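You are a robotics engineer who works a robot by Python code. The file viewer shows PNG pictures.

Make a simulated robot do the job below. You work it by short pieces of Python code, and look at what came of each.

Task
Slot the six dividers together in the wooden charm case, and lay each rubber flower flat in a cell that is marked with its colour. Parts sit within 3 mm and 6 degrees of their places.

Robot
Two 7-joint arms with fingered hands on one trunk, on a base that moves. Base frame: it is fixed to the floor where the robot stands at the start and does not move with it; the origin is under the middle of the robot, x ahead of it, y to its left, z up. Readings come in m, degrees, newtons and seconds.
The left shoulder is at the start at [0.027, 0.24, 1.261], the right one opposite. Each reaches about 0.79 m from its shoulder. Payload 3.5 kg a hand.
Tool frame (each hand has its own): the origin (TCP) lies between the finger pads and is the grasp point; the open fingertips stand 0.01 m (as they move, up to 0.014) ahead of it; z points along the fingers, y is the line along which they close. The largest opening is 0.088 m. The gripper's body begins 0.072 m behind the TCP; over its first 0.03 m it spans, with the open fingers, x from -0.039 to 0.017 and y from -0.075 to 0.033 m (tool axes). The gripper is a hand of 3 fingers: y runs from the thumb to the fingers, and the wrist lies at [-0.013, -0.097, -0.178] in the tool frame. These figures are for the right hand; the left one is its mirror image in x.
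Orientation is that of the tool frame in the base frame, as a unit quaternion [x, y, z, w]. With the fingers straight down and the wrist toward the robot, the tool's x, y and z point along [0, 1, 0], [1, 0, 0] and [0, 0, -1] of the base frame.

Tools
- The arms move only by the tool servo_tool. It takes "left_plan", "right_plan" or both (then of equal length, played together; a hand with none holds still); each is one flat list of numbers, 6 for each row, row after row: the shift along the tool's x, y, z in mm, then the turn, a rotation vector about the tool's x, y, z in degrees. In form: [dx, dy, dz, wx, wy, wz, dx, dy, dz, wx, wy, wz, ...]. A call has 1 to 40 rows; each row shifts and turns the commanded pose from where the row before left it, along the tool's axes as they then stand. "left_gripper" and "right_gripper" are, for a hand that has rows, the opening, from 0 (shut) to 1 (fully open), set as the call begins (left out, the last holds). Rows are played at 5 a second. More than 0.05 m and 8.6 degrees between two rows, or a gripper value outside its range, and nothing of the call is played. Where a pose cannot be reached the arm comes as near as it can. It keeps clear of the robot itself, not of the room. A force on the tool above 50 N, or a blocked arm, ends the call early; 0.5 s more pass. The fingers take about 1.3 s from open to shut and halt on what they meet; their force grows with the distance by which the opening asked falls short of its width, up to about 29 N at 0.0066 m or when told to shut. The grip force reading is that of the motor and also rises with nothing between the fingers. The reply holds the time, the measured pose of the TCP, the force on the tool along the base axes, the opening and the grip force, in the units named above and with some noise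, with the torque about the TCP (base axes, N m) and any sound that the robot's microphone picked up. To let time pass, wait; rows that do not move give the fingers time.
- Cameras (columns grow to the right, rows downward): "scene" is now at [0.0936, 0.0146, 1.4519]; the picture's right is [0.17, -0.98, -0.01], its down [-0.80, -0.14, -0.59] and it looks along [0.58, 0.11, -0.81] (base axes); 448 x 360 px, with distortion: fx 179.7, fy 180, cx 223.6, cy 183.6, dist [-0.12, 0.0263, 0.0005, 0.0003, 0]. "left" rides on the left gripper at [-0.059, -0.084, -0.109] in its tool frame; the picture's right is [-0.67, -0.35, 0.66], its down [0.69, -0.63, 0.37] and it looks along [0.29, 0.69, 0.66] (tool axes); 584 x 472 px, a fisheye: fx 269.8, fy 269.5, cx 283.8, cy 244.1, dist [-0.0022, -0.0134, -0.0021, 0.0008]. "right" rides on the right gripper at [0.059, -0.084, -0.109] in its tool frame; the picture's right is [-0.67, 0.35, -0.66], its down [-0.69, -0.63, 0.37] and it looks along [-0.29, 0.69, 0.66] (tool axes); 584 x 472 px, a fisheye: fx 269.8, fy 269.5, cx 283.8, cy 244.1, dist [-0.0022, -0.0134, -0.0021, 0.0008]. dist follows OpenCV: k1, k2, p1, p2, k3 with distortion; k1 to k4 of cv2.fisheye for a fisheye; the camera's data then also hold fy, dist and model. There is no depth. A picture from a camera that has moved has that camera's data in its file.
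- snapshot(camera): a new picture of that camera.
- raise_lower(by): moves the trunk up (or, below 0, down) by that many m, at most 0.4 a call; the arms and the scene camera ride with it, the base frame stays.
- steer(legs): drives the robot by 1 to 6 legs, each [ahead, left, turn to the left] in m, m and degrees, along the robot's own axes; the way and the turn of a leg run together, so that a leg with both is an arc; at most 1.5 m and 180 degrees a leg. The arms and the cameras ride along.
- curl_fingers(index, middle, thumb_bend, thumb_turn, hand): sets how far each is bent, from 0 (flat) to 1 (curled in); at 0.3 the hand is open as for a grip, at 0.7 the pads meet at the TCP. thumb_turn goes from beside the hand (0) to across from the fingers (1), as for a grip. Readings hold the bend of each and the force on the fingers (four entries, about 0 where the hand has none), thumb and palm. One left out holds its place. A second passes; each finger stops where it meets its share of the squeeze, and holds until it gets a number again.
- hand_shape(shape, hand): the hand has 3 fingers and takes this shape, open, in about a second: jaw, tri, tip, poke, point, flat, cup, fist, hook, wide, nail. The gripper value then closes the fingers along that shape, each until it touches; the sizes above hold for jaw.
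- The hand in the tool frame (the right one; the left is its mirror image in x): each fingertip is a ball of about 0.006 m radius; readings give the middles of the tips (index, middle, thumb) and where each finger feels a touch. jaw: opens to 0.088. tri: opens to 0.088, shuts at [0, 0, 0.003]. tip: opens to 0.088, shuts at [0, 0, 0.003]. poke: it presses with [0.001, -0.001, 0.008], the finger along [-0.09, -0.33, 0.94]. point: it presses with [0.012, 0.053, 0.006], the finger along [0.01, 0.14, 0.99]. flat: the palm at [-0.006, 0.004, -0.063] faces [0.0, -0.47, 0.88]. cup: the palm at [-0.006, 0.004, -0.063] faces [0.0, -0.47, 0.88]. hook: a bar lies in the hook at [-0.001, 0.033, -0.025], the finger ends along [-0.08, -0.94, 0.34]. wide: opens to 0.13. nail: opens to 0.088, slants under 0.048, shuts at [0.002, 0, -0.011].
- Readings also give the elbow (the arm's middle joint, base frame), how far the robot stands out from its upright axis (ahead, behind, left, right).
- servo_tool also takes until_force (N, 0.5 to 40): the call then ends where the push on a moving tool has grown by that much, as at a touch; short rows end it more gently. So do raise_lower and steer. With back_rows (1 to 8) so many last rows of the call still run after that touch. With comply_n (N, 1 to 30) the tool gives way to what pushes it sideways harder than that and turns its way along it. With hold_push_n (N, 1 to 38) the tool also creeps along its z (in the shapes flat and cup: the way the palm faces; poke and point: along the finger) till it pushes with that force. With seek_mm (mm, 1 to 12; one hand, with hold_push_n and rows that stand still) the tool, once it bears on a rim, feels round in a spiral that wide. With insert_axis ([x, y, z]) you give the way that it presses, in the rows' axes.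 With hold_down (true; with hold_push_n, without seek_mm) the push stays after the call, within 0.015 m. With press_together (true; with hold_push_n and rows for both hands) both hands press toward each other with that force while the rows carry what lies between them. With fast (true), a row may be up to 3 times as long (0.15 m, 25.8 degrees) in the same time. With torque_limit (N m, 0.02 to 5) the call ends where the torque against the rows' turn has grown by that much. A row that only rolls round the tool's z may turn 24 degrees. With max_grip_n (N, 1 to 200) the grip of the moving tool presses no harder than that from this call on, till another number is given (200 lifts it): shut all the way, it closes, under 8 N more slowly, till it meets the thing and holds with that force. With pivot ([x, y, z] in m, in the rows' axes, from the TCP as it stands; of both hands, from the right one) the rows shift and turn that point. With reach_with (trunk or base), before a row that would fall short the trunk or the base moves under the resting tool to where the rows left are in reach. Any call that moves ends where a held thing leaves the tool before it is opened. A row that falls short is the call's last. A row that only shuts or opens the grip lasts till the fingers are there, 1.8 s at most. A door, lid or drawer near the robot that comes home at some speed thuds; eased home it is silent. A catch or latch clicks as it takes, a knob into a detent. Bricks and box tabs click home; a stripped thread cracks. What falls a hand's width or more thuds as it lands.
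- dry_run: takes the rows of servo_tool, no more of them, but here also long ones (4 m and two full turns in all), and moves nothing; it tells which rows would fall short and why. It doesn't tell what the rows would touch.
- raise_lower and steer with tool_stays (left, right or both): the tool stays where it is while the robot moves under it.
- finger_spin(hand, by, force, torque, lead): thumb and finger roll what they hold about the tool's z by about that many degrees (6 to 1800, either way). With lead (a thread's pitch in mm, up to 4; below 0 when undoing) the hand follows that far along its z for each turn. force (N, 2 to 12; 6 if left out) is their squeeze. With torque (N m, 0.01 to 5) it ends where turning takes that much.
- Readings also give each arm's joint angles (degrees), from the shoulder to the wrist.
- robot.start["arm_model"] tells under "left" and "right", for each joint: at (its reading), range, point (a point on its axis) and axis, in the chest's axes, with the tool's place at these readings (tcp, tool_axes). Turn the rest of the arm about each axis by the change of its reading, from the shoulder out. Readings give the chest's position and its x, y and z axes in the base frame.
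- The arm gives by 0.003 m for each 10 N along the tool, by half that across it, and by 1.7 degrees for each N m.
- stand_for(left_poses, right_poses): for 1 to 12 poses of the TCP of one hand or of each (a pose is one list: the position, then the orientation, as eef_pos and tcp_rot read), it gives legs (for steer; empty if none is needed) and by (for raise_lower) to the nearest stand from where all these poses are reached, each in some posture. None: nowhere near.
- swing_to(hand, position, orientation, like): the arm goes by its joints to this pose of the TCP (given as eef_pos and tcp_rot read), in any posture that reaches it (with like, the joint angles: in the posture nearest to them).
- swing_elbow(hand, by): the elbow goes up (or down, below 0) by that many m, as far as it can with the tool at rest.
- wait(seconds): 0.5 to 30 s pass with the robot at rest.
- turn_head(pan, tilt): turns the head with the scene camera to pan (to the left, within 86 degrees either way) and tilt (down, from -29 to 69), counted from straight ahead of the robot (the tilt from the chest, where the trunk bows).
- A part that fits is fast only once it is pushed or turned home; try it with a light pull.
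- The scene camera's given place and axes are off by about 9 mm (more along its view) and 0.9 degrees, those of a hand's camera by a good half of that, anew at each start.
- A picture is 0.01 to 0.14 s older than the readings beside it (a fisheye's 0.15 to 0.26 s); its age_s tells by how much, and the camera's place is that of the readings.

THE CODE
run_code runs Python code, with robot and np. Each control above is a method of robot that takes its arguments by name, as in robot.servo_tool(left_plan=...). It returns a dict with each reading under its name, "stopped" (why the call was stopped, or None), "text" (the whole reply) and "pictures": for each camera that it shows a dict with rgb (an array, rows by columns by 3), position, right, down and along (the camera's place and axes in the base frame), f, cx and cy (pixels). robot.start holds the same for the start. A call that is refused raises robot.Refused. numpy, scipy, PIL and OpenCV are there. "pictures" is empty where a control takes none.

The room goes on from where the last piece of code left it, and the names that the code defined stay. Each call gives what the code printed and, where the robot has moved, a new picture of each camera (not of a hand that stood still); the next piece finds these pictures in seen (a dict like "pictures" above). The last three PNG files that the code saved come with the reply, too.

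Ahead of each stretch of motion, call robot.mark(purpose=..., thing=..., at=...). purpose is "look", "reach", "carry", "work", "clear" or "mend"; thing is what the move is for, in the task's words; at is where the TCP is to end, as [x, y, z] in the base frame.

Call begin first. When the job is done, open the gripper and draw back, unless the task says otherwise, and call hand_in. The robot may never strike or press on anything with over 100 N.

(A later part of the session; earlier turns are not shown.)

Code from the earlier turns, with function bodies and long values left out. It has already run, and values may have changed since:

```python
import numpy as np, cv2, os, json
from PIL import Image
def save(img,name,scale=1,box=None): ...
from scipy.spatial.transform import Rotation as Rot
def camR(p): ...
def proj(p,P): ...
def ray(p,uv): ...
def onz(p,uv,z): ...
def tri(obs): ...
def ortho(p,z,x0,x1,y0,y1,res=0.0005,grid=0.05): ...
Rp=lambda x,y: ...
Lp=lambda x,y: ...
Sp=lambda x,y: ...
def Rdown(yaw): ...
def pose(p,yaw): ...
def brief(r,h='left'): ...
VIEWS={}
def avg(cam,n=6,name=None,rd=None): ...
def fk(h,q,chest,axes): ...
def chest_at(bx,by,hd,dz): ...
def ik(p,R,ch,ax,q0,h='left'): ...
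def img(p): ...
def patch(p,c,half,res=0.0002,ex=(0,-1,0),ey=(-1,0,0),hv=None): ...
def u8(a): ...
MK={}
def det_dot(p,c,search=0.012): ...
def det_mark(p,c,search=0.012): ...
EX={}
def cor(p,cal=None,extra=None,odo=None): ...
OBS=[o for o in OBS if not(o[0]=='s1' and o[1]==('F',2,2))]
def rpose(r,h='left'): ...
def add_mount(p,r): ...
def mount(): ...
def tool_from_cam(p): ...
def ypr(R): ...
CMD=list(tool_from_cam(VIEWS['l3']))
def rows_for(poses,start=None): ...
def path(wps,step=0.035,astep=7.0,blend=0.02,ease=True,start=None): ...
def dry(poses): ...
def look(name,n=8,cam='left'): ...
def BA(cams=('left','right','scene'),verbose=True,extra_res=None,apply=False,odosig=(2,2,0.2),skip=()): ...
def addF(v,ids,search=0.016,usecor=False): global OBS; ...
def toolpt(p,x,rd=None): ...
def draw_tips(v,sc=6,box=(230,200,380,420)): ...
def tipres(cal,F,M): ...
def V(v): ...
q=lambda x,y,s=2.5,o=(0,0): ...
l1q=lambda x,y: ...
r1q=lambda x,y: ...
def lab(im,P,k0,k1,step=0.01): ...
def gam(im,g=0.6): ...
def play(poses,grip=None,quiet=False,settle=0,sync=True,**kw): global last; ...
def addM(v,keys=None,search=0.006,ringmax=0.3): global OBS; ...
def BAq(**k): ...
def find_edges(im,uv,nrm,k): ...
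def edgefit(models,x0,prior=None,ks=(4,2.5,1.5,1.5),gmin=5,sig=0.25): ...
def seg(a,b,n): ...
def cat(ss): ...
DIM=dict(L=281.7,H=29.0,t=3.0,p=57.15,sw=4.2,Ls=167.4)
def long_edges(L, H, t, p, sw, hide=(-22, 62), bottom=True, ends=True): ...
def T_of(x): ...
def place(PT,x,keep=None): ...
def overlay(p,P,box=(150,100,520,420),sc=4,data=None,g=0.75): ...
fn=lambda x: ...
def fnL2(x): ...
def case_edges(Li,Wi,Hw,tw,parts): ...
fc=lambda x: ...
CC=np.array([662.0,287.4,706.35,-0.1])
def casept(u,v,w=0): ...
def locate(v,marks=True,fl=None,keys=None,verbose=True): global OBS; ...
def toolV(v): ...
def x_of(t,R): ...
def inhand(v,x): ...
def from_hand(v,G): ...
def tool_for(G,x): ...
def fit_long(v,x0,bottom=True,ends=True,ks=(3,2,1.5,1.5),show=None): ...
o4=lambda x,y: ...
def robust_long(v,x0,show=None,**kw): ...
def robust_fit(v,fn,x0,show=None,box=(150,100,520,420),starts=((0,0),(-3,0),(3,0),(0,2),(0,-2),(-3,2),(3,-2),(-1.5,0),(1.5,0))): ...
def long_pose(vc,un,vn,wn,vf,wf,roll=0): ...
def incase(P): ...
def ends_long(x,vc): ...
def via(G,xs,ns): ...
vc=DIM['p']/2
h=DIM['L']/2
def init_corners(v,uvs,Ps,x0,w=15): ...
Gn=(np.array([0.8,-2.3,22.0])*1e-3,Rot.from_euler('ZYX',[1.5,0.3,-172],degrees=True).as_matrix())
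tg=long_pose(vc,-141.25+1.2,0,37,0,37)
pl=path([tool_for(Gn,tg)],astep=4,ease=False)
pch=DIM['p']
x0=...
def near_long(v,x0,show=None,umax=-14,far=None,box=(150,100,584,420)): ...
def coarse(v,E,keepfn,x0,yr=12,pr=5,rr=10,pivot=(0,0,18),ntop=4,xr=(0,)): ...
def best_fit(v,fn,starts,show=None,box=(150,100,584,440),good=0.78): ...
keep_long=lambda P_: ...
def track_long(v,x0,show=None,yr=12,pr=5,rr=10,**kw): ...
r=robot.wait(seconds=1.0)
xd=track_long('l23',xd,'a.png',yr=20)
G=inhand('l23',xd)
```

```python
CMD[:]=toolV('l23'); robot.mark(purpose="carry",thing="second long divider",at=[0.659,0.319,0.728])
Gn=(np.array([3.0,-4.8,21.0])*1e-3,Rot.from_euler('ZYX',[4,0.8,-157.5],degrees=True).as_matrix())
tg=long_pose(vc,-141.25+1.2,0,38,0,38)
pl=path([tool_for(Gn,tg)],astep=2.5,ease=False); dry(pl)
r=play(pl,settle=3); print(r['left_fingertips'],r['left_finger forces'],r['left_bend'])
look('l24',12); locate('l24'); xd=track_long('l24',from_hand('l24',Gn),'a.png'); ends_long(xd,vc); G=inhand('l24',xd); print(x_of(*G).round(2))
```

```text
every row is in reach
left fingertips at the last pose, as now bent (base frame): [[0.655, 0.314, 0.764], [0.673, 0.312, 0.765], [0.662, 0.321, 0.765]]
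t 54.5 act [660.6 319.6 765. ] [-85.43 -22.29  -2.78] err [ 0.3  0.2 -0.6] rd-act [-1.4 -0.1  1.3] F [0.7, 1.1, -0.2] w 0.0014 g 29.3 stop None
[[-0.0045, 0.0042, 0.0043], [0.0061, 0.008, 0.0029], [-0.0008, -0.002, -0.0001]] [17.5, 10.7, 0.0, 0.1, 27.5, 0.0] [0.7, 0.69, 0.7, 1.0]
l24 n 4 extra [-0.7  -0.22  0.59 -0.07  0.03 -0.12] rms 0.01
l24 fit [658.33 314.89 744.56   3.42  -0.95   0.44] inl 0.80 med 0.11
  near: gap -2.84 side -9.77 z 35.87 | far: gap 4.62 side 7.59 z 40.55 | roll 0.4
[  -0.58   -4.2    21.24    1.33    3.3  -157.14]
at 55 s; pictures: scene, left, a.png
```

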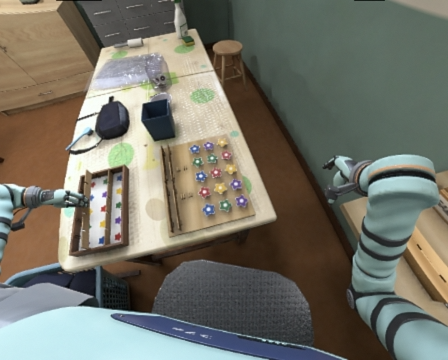

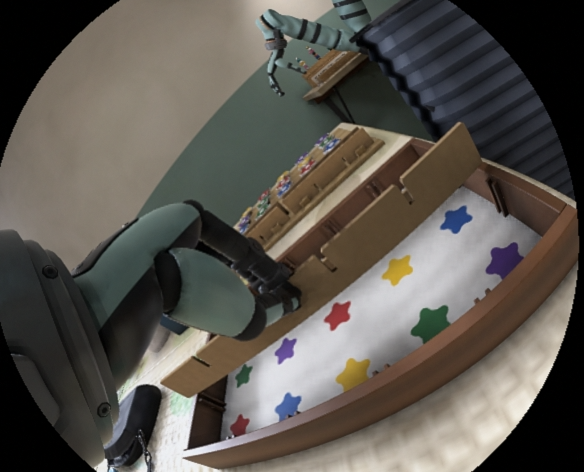

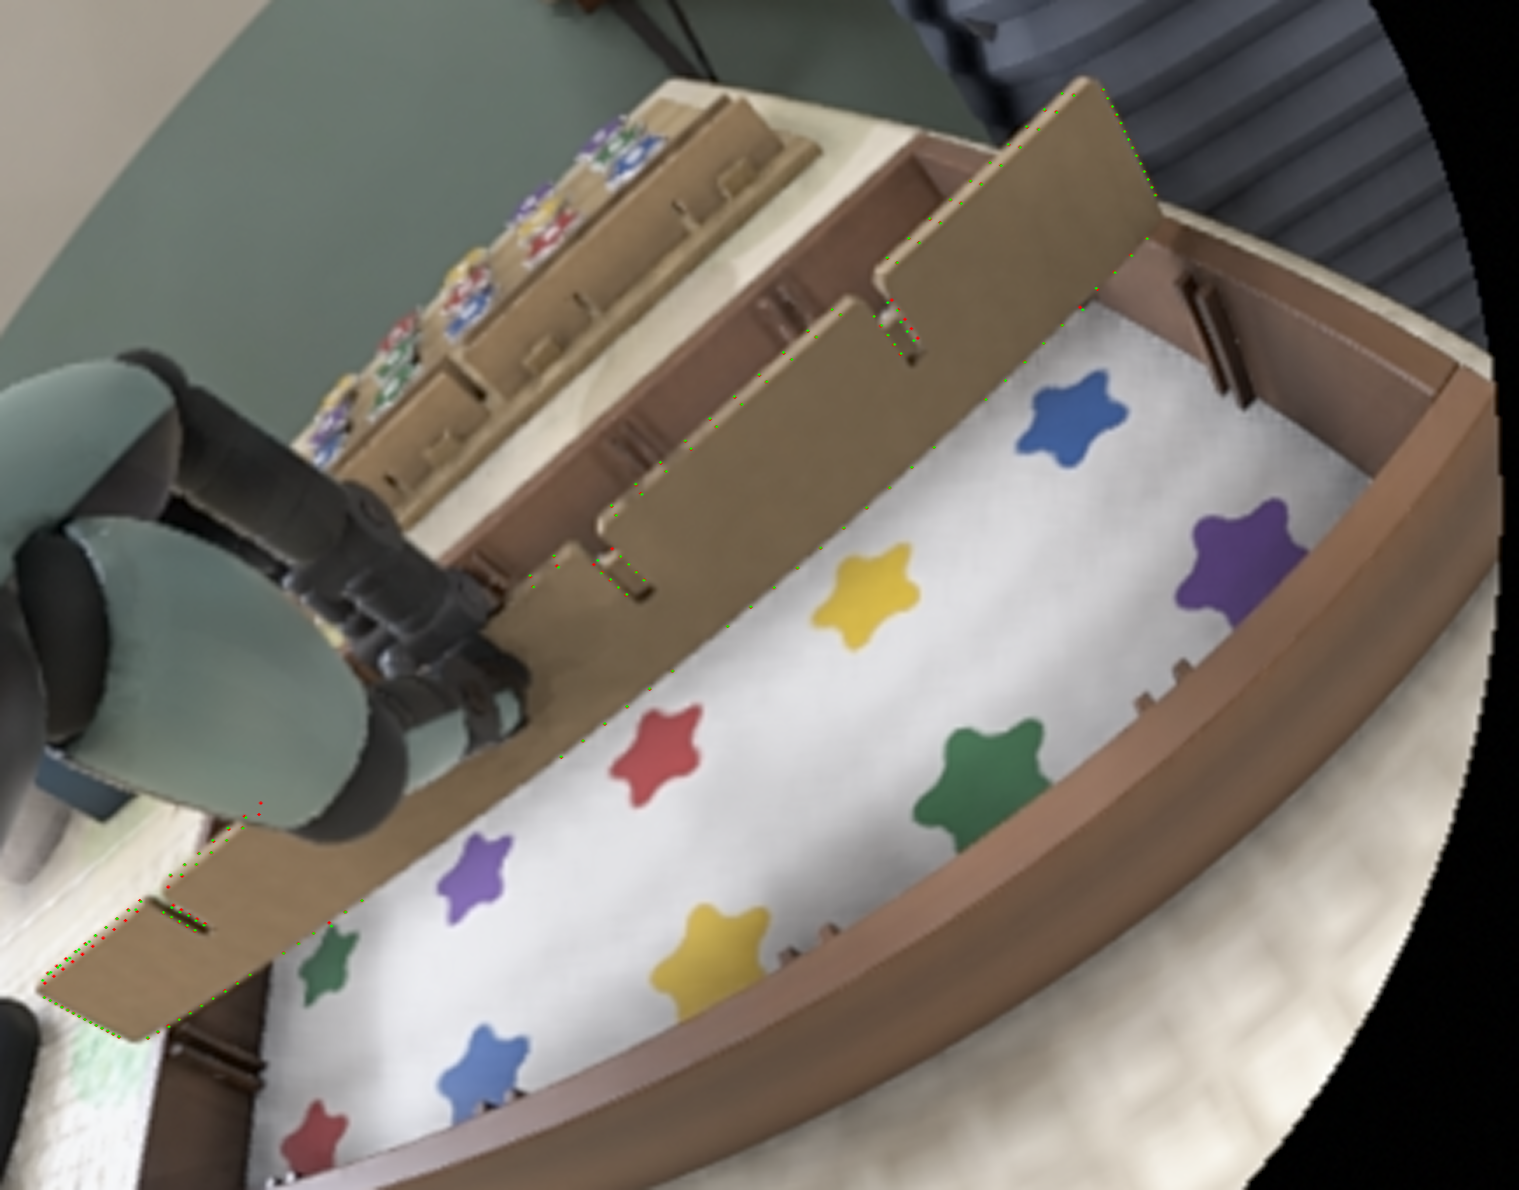

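```python
def rim_edges():
    a,b,Hw,tw=141.27,84.2,30.4,7.7; ss=[]
    for s_ in (-1,1):
        for e in (0,tw):
            ss+=[seg([s_*(a+e),-78,Hw],[s_*(a+e),78,Hw],16),seg([-135,s_*(b+e),Hw],[135,s_*(b+e),Hw],24)]
    return cat(ss)
def hand_mask(uv):
    poly=np.array([(0,225),(75,262),(130,215),(190,195),(225,210),(262,230),(300,270),(312,320),(280,338),(240,348),(165,325),(120,400),(100,472),(0,472)],np.float32)
    return np.array([cv2.pointPolygonTest(poly,(float(a),float(b)),False)>=0 for a,b in uv])
def locate2(v,keys=None,verbose=True):
    locate(v,keys=keys,verbose=False)
    ob=[o for o in OBS if o[0]==v and o[1][0]=='M']
    X=np.array([MK[o[1][1:]] for o in ob]).reshape(-1,3); U=np.array([o[2] for o in ob]).reshape(-1,2)
    P,Tn=place(rim_edges(),[CC[0],CC[1],CC[2],CC[3],0,0]); keep=~hand_mask(proj(V(v),P)); P,Tn=P[keep],Tn[keep]
    pf=lambda e:cor(VIEWS[v],extra=e)
    pr=lambda e:np.concatenate([((proj(pf(e),X)-U)/0.1).ravel() if len(X) else [],e/np.array([.8]*3+[.15]*3)])
    e,sd,m,data=edgefit([(pf,lambda e:(P,Tn))],EX[v],prior=pr,ks=(2.5,1.5,1.5),sig=0.5,gmin=8)
    if verbose: print(v,'marks',len(ob),'extra',EX[v].round(2),'->',e.round(2),'med %.2f'%m)
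    EX[v]=e
locate2('l24'); xd=track_long('l24',xd); ends_long(xd,vc)
r=robot.wait(seconds=0.5); last=r; print(r['time'],r['left_fingertips'],r['left_finger forces'],r['left_bend'])
look('l25',12); locate2('l25'); xd=track_long('l25',xd,'a.png'); ends_long(xd,vc); G=inhand('l25',xd); print(x_of(*G).round(2))
```

```text
l24 marks 4 extra [-0.7  -0.22  0.59 -0.07  0.03 -0.12] -> [-0.5   0.39  0.07 -0.31  0.09 -0.15] med 0.31
l24 fit [658.38 315.09 744.46   3.4   -0.88   0.21] inl 0.80 med 0.11
  near: gap -2.80 side -9.52 z 35.96 | far: gap 4.56 side 7.73 z 40.26 | roll 0.2
55.0 [[-0.0054, 0.0044, 0.0032], [0.0047, 0.0079, 0.0028], [-0.0008, -0.002, -0.0001]] [17.1, 10.8, 0.0, 0.0, 27.1, 0.1] [0.7, 0.69, 0.7, 1.0]
l25 marks 4 extra [-0.81 -0.2   0.61 -0.07  0.03 -0.13] -> [-0.71  0.32  0.18 -0.26  0.07 -0.14] med 0.31
l25 fit [657.83 315.27 744.48   2.97  -1.09   0.68] inl 0.82 med 0.12
  near: gap -3.40 side -8.29 z 35.46 | far: gap 5.06 side 6.85 z 40.80 | roll 0.7
[  -1.06   -4.36   21.19    1.8     3.3  -156.71]
at 55 s; pictures: scene, a.png
```

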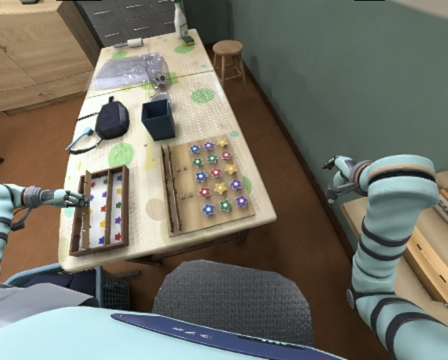

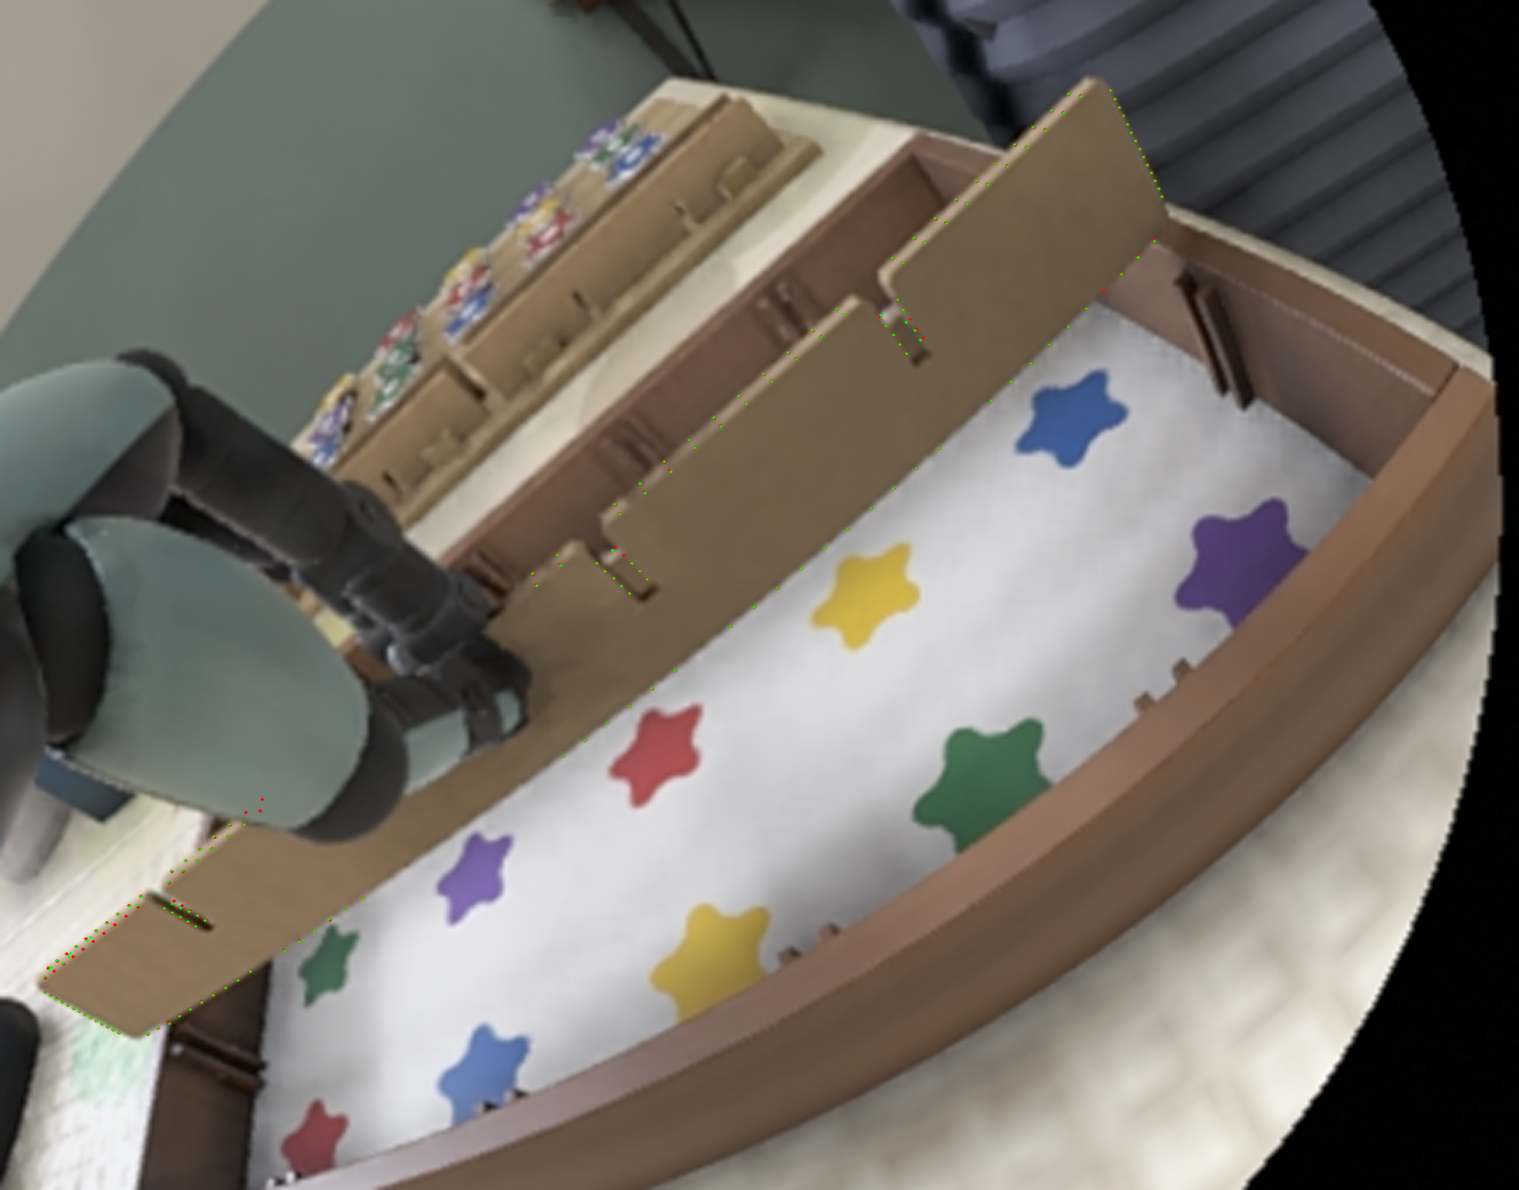

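```python
CMD[:]=toolV('l25'); un=-141.25+1.7
pl=via(G,[long_pose(vc,un,-2.5,32,-2.5,35),long_pose(vc,un,-2.5,25,-2.5,35),long_pose(vc,un,4.8,24.5,4.8,35),long_pose(vc,un,0,21,0,35)],[3,2,3,2])
r=play(pl,settle=2); print(r['left_fingertips'],r['left_finger forces'],r['left_torque'])
look('l26',12); locate2('l26'); xd=track_long('l26',from_hand('l26',G),show='a.png'); ends_long(xd,vc); print(x_of(*inhand('l26',xd)).round(2))
```

```text
t 57.6 act [665.1 320.2 756.1] [-89.17 -23.43  -0.92] err [ 0.8 -0.1  0.6] rd-act [ 1.3 -0.9  0.6] F [0.6, -0.5, -0.6] w 0.0014 g 29.2 stop None
[[-0.0054, 0.0044, 0.0032], [0.009, 0.0084, 0.003], [0.0014, -0.0012, -0.0004]] [16.6, 10.7, 0.1, 0.0, 27.4, 0.0] [-0.05, 0.01, -0.05]
l26 marks 1 extra [-0.18 -0.38  0.22 -0.05 -0.01 -0.06] -> [ 0.24 -0.31 -0.51 -0.13 -0.07 -0.13] med 0.31
l26 fit [665.36 314.94 734.86  -2.42  -3.28  -0.08] inl 0.79 med 0.10
  near: gap 4.25 side 4.60 z 20.45 | far: gap -2.36 side -6.65 z 36.57 | roll -0.1
[   0.46   -4.15   21.19    4.14    2.62 -156.48]
at 58 s; pictures: scene, left, a.png
```

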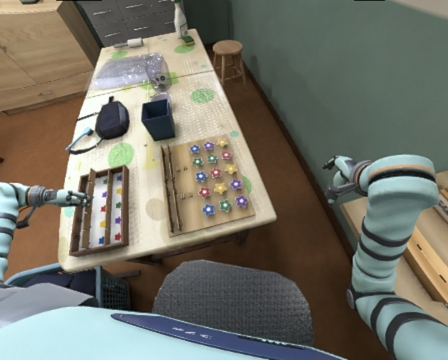

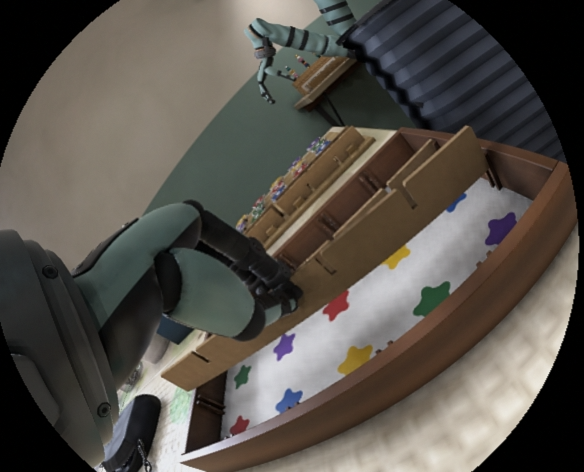

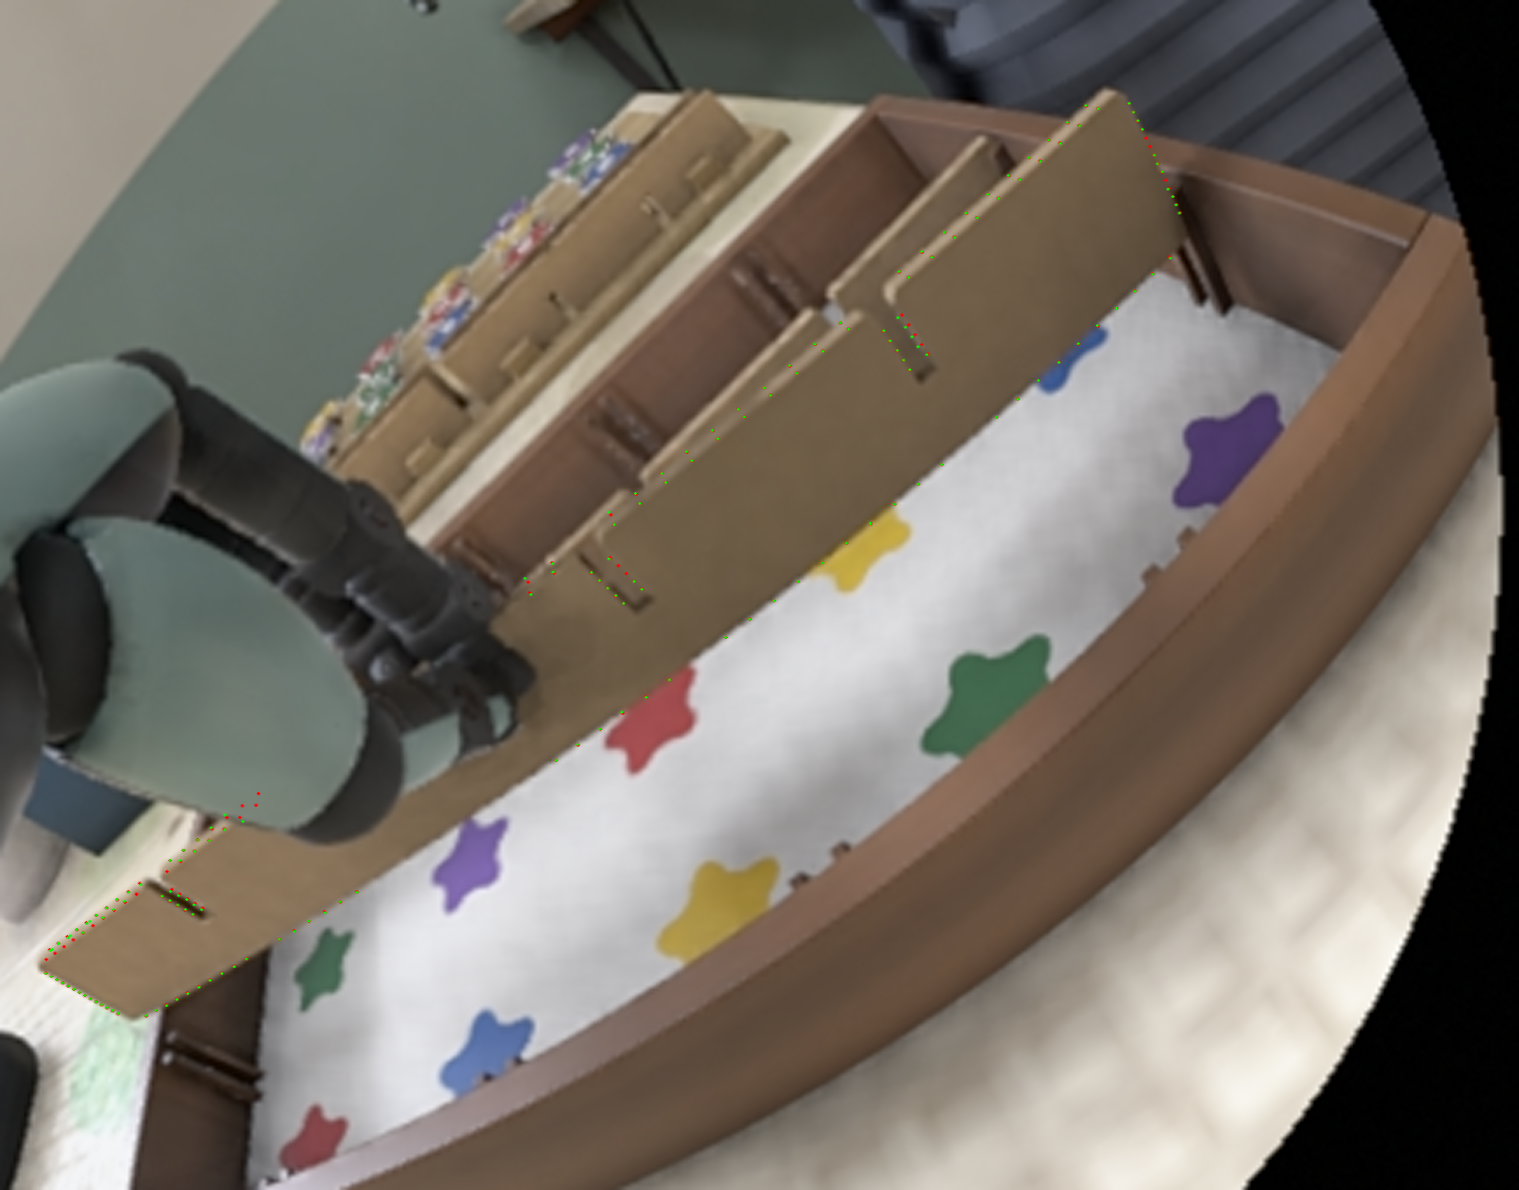

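```python
G=inhand('l26',xd); CMD[:]=toolV('l26'); un=-141.25+1.5
pl=via(G,[long_pose(vc,un+2.5,1.5,30,-4,35),long_pose(vc,un,-2.3,30,-2.3,35),long_pose(vc,un,-2.3,24.5,-2.3,35),long_pose(vc,un,4.5,24,4.5,35),long_pose(vc,un,0,21,0,35)],[2,1,2,2,2])
r=play(pl,settle=2); print(r['left_fingertips'],r['left_finger forces'],r['left_torque'])
look('l27',12); locate2('l27'); xd=track_long('l27',from_hand('l27',G),show='a.png'); ends_long(xd,vc); print(x_of(*inhand('l27',xd)).round(2))
```

```text
t 59.9 act [662.4 321.7 753.8] [-86.58 -23.13  -1.24] err [-0.2  1.1 -1.6] rd-act [-1.4  0.8  2.1] F [0.4, -0.4, 0.5] w 0.0014 g 28.7 stop None
[[-0.0054, 0.0044, 0.0032], [0.0088, 0.0092, 0.0029], [0.0014, -0.0012, -0.0004]] [16.4, 10.8, 0.0, 0.1, 27.0, 0.0] [0.02, 0.02, 0.04]
no landmarks
l27 marks 0 extra [0. 0. 0. 0. 0. 0.] -> [-0.65  0.38  0.46 -0.13 -0.   -0.23] med 0.34
l27 fit [661.73 317.19 733.48   0.03  -2.46   0.51] inl 0.79 med 0.10
  near: gap 0.40 side 0.84 z 21.10 | far: gap 1.06 side 1.59 z 33.16 | roll 0.5
[   0.67   -4.18   21.14    3.87    2.26 -156.19]
at 60 s; pictures: scene, left, a.png
```

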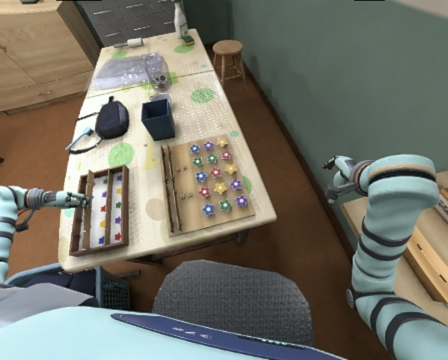

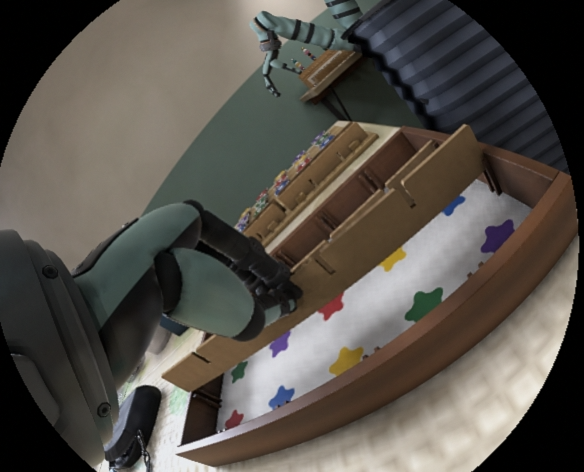

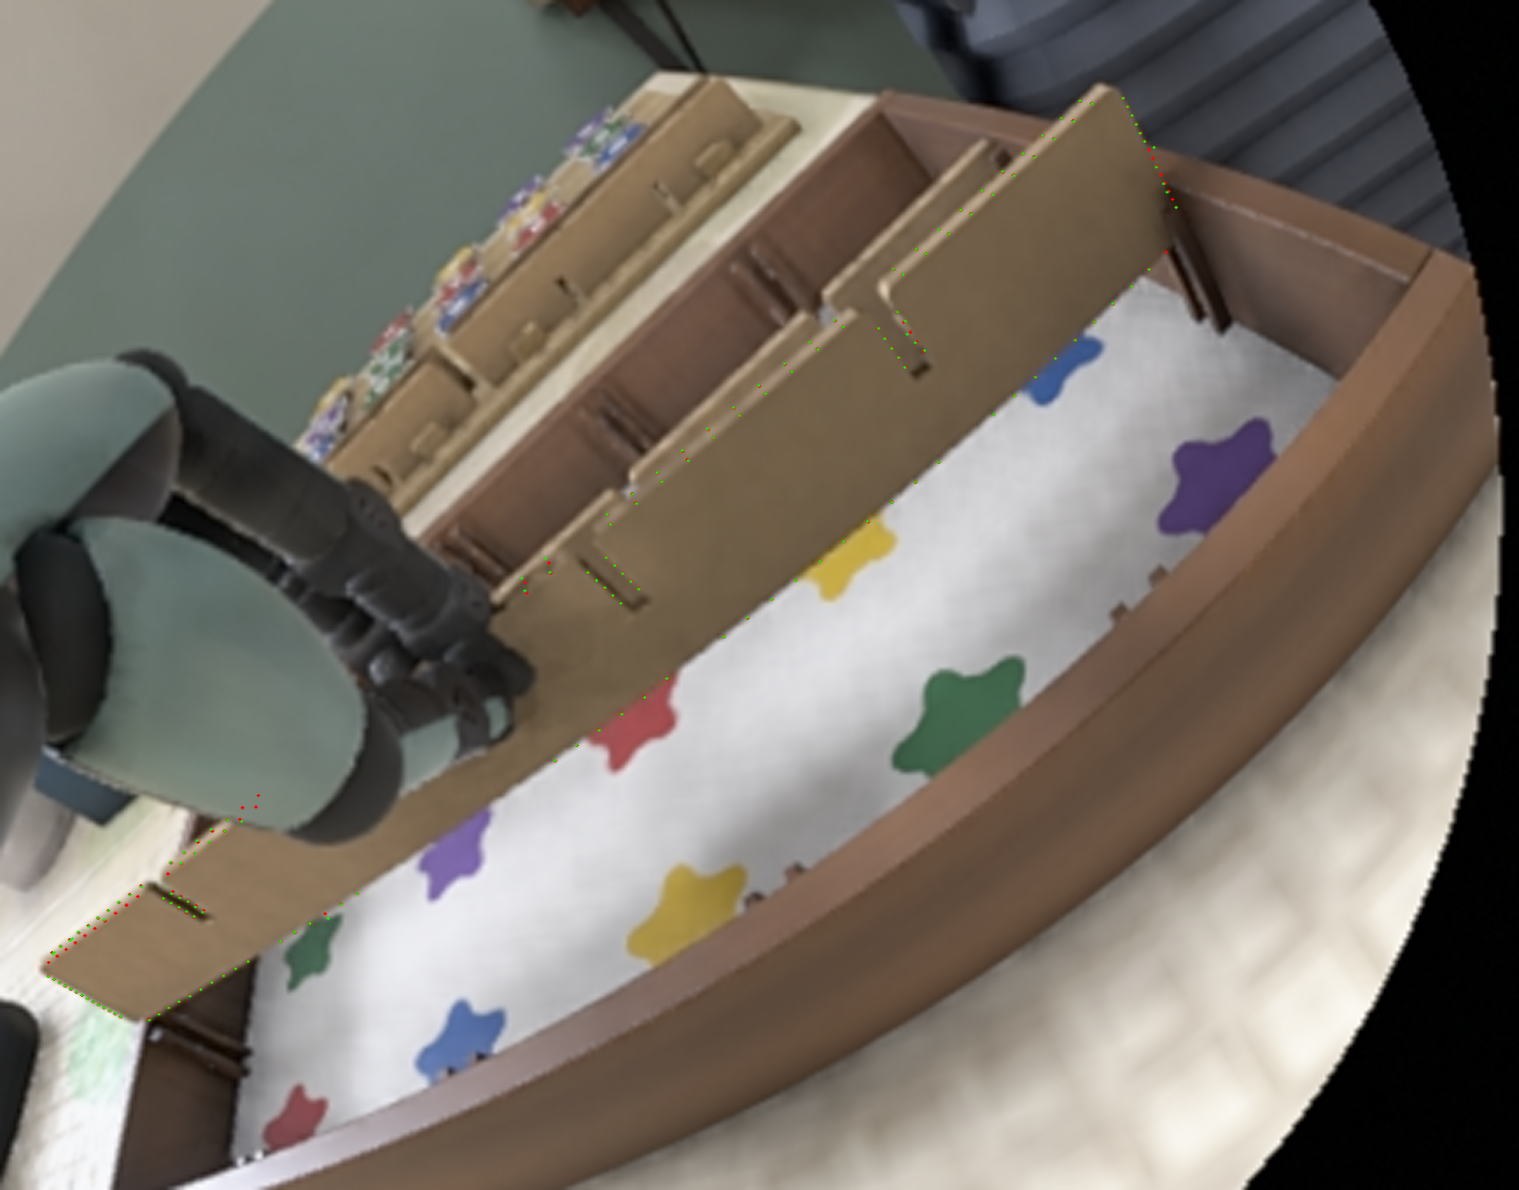

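```python
G=inhand('l27',xd); CMD[:]=toolV('l27'); un=-141.25+0.45
pl=via(G,[long_pose(vc,un,0.4,20,-1.0,31),long_pose(vc,un,0.4,19,-1.0,24.5),long_pose(vc,un,0.4,19,2.0,24),long_pose(vc,un,0.3,18,0.3,20.5)],[2,2,2,2])
r=play(pl,settle=2); print(r['left_fingertips'],r['left_finger forces'],r['left_torque'])
look('l28',12); locate2('l28'); xd=track_long('l28',from_hand('l28',G),show='a.png'); ends_long(xd,vc); print(x_of(*inhand('l28',xd)).round(2))
```

```text
t 62.0 act [663.1 321.9 746.2] [-86.07 -23.41  -3.17] err [ 0.9  1.  -0.4] rd-act [-0.2 -1.5 -1. ] F [0.3, 0.4, -0.1] w 0.0015 g 28.8 stop None
[[-0.006, 0.0043, 0.004], [0.007, 0.0087, 0.0027], [0.0014, -0.0012, -0.0004]] [15.5, 10.7, 0.1, 0.1, 26.2, 0.1] [0.03, 0.01, 0.08]
no landmarks
l28 marks 0 extra [0. 0. 0. 0. 0. 0.] -> [-0.19 -0.93 -0.31 -0.06  0.01 -0.12] med 0.29
l28 fit [662.38 315.86 724.9   -0.24  -1.97  -0.43] inl 0.74 med 0.11
  near: gap 1.00 side 0.18 z 13.70 | far: gap 0.36 side -0.40 z 23.40 | roll -0.4
[   0.59   -3.93   21.35    4.51    3.37 -156.77]
at 62 s; pictures: scene, left, a.png
```

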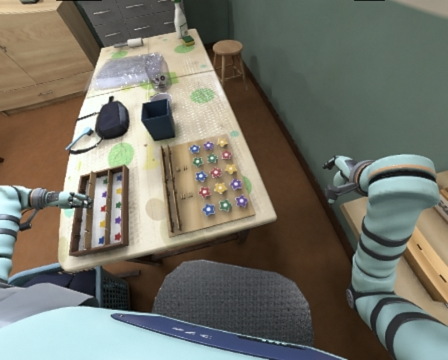

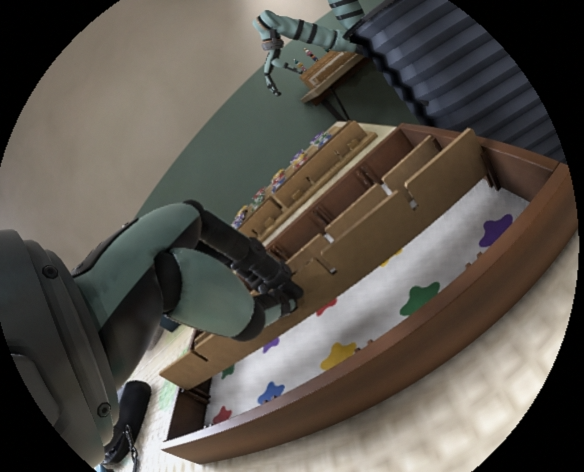

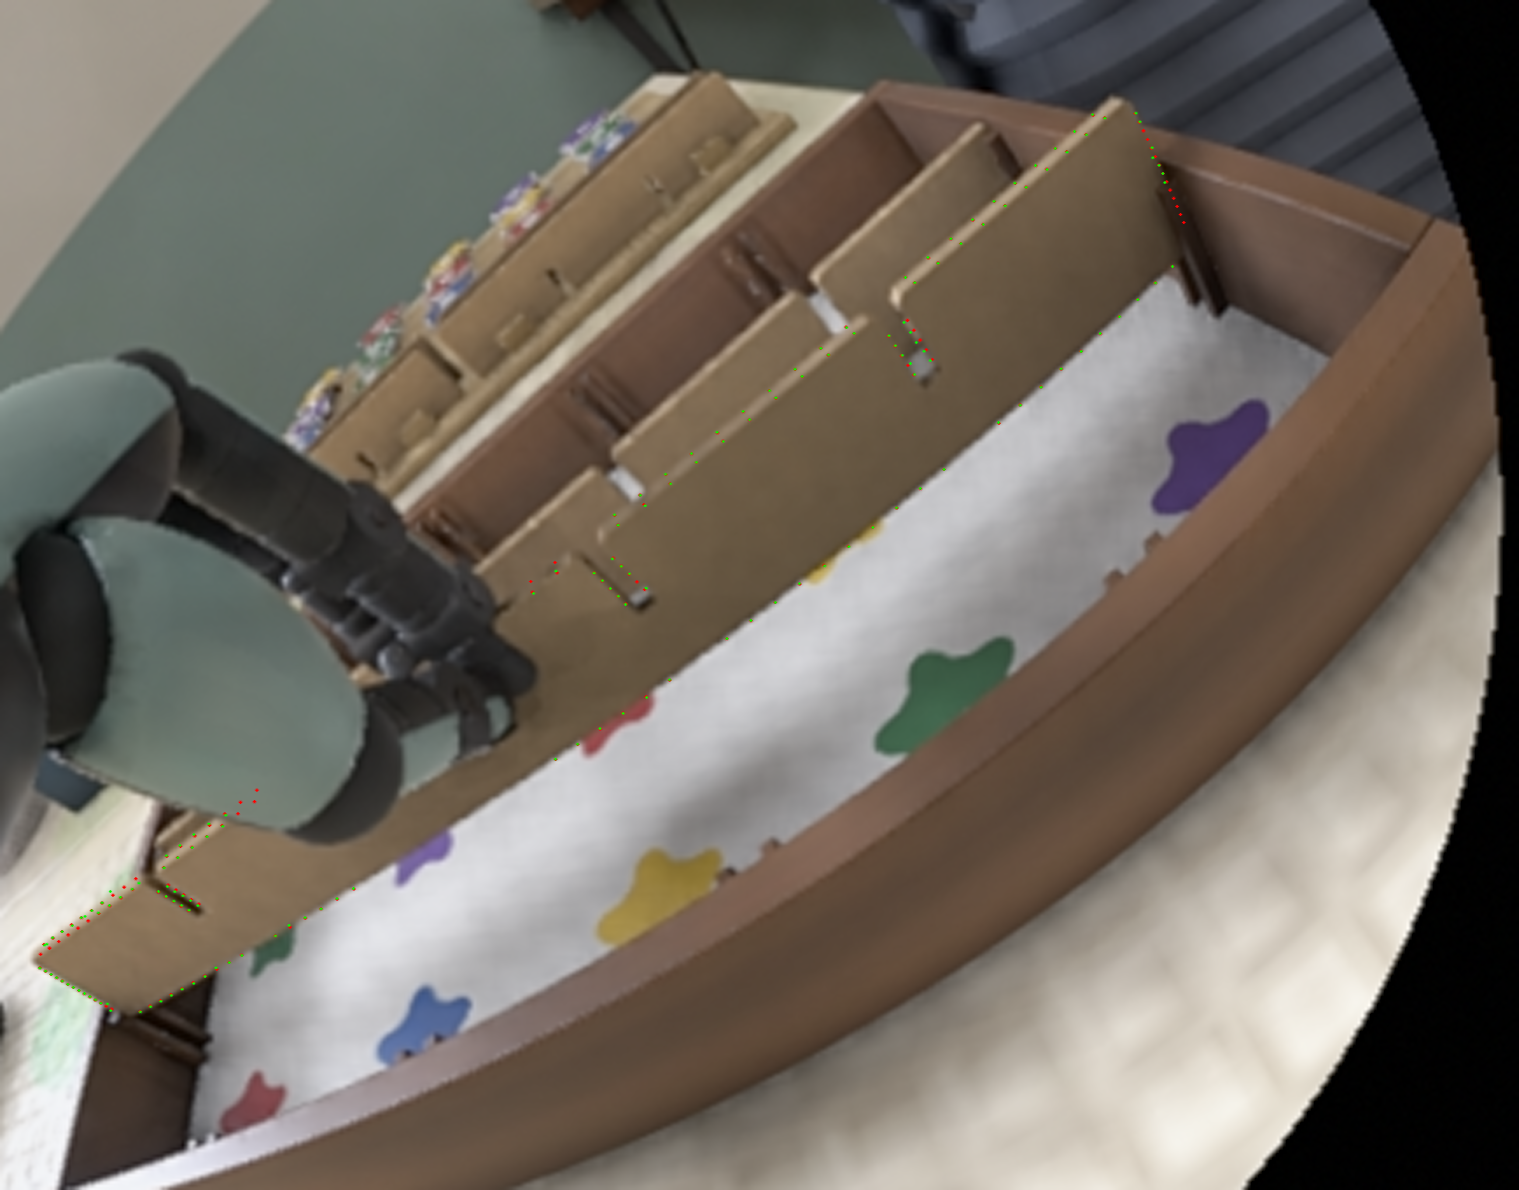

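```python
G=inhand('l28',xd); CMD[:]=toolV('l28'); un=-141.25+0.65
pl=via(G,[long_pose(vc,un,0,11,0,11,-0.3),long_pose(vc,un,0,3,0,3,-0.3),long_pose(vc,un,0,-1.5,0,-1.5,-0.3)],[3,2,2])
r=play(pl,settle=1,until_force=5); print(r['left_fingertips'],r['left_finger forces'],r['left_torque'])
look('l29',12); locate2('l29'); xd=track_long('l29',from_hand('l29',G),show='a.png',ends=False); ends_long(xd,vc)
```

```text
t 63.8 act [663.9 319.8 728.3] [-85.14 -23.29  -5.37] err [ 0.8 -1.   2.3] rd-act [-1.  -0.1 -1. ] F [0.7, 0.1, 1.9] w 0.0011 g 29.3 stop None
[[-0.0051, 0.0038, 0.0045], [0.0087, 0.0091, 0.0025], [0.0024, -0.0006, 0.0002]] [15.8, 10.7, 0.0, 0.0, 27.1, 0.0] [0.02, 0.0, 0.05]
no landmarks
l29 marks 0 extra [0. 0. 0. 0. 0. 0.] -> [-1.34  1.18 -0.83 -0.21  0.01 -0.02] med 0.38
l29 fit [662.28 315.7  706.67   0.12  -0.12  -0.12] inl 0.81 med 0.14
  near: gap 0.82 side -0.86 z 0.03 | far: gap 0.39 side 0.31 z 0.60 | roll -0.1
at 64 s; pictures: scene, left, a.png
```

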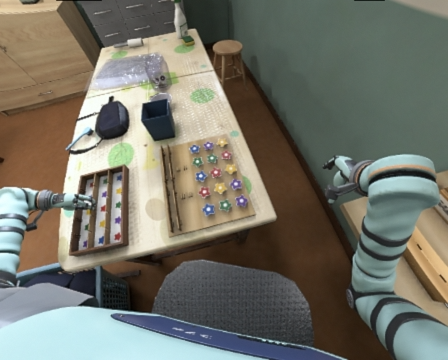

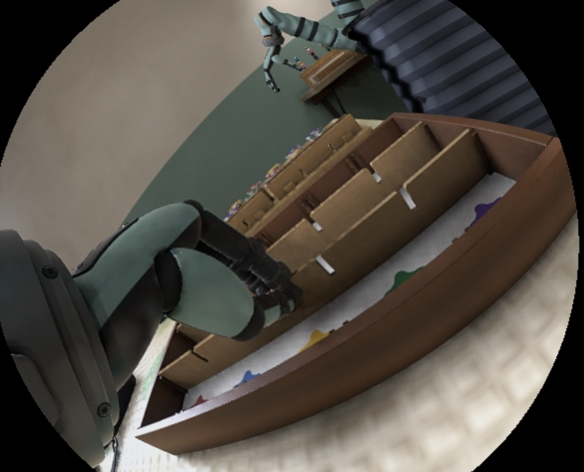

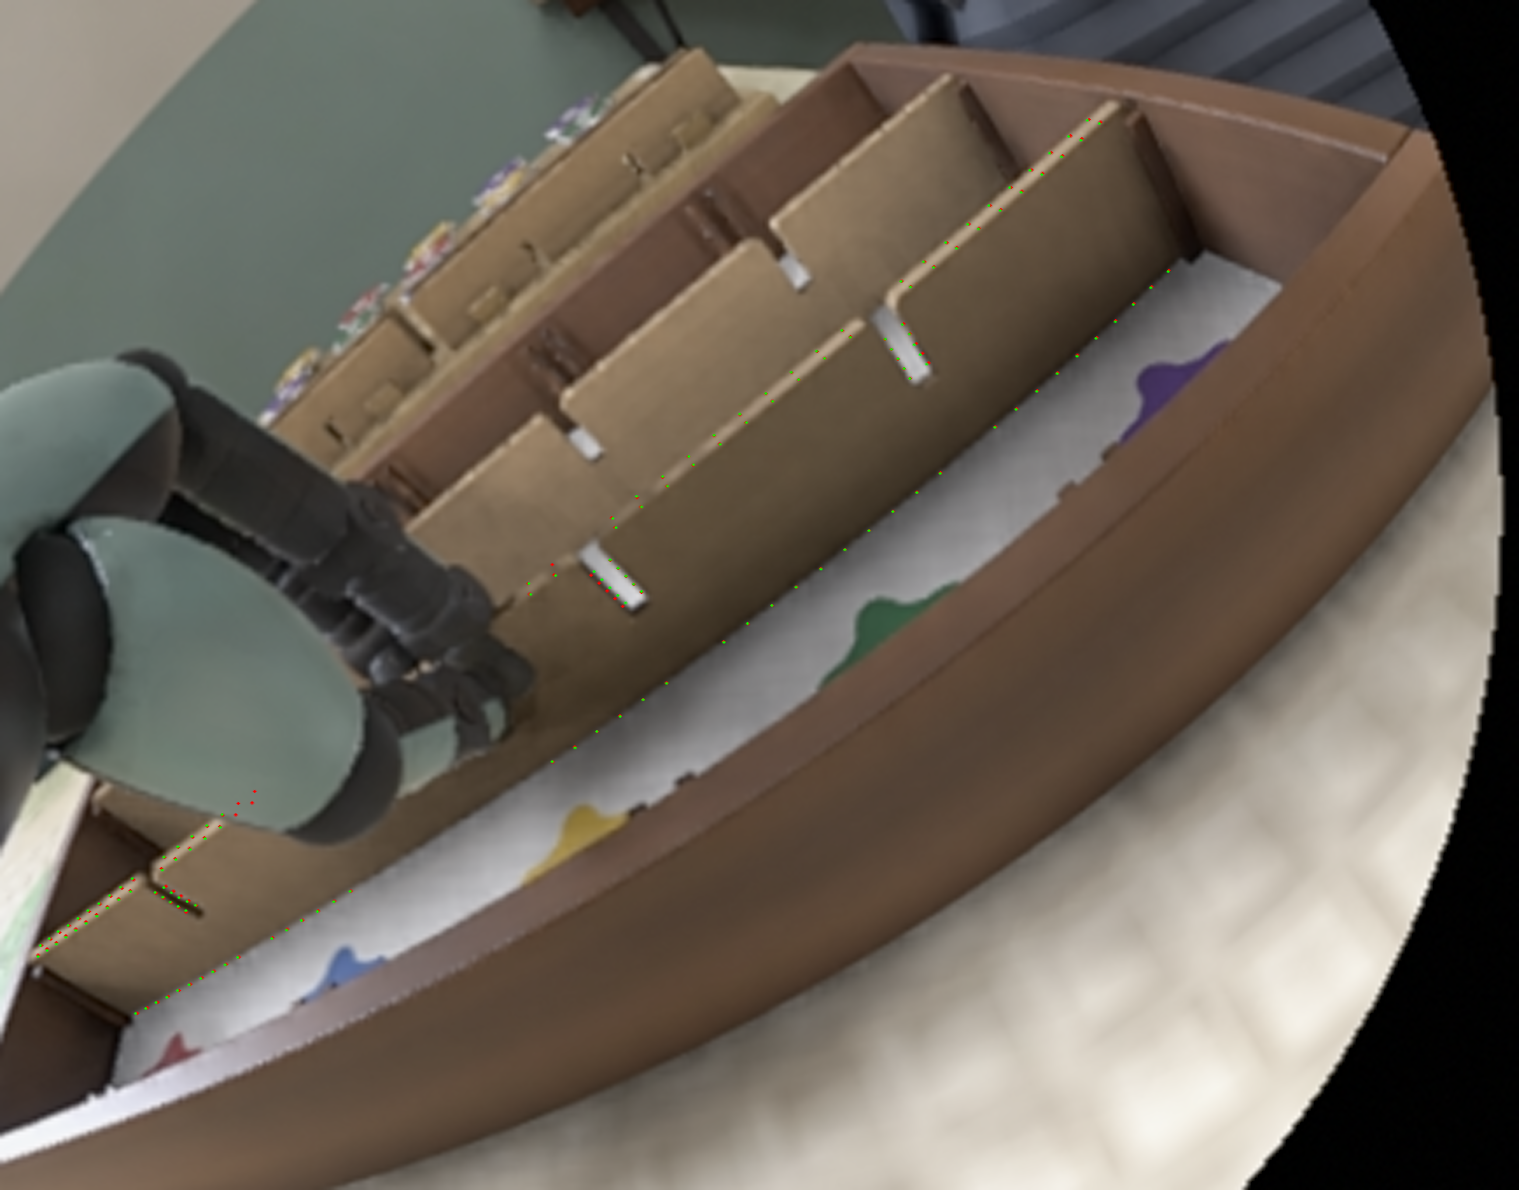

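```python
def short_edges(L,H,t,p,sw,bottom=True,ends=True,slots=True):
    ss=[]; sl=np.array([-.5,.5])*p; br=[-L/2]+list(sl)+[L/2]
    ss+=[seg([-L/2+4,-t/2,H],[L/2-4,-t/2,H],40),seg([-L/2+4,t/2,H],[L/2-4,t/2,H],40)]
    if bottom:
        for i in range(3): ss.append(seg([br[i]+6,t/2,0],[br[i+1]-6,t/2,0],14))
    if ends:
        for s_ in (-1,1): ss.append(seg([s_*L/2,t/2,4],[s_*L/2,t/2,H-3],16))
    if slots:
        for c in sl:
            for s_ in (-1,1): ss.append(seg([c+s_*sw/2,t/2,4],[c+s_*sw/2,t/2,13],5))
    return cat(ss)
SH={}
for name,x0 in (('3n',[603.5,21.2,708.5,1,0,0]),('3f',[781,24.2,708.5,1,0,0]),('4n',[603.5,45.7,708.5,1,0,0]),('4f',[781,48.8,708.5,1,0,0])):
    def fn(x):
        E=short_edges(x[3],29.6,3.1,57.15,3.8,bottom=False,slots=False); return place(E,[x[0],x[1],708.5,x[2],0,0])
    x,sd,m,data=edgefit([(V(v),fn) for v in ('l17','l19','l5','l6')],[x0[0],x0[1],1,167.2],prior=lambda x:np.array([(x[3]-167.2)/1]),ks=(3,2,1.5))
    SH[name]=x; print(name,x.round(2),sd.round(2),round(m,2))
P=np.concatenate([place(short_edges(x[3],29.6,3.1,57.15,3.8),[x[0],x[1],708.5,x[2],0,0])[0] for x in SH.values()])
Image.fromarray(overlay(V('l17'),P,box=(160,100,584,472),sc=3.5)).save('a.png')
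```

```text
3n [603.17  21.33   0.98 167.42] [0.05 0.01 0.01 0.1 ] 0.12
3f [780.25  24.41   0.98 167.38] [0.14 0.01 0.01 0.3 ] 0.11
4n [603.47  46.55   0.97 168.17] [0.14 0.01 0.01 0.26] 0.17
4f [779.94  49.6    1.   167.57] [0.24 0.02 0.02 0.5 ] 0.11
at 64 s; pictures: a.png
```

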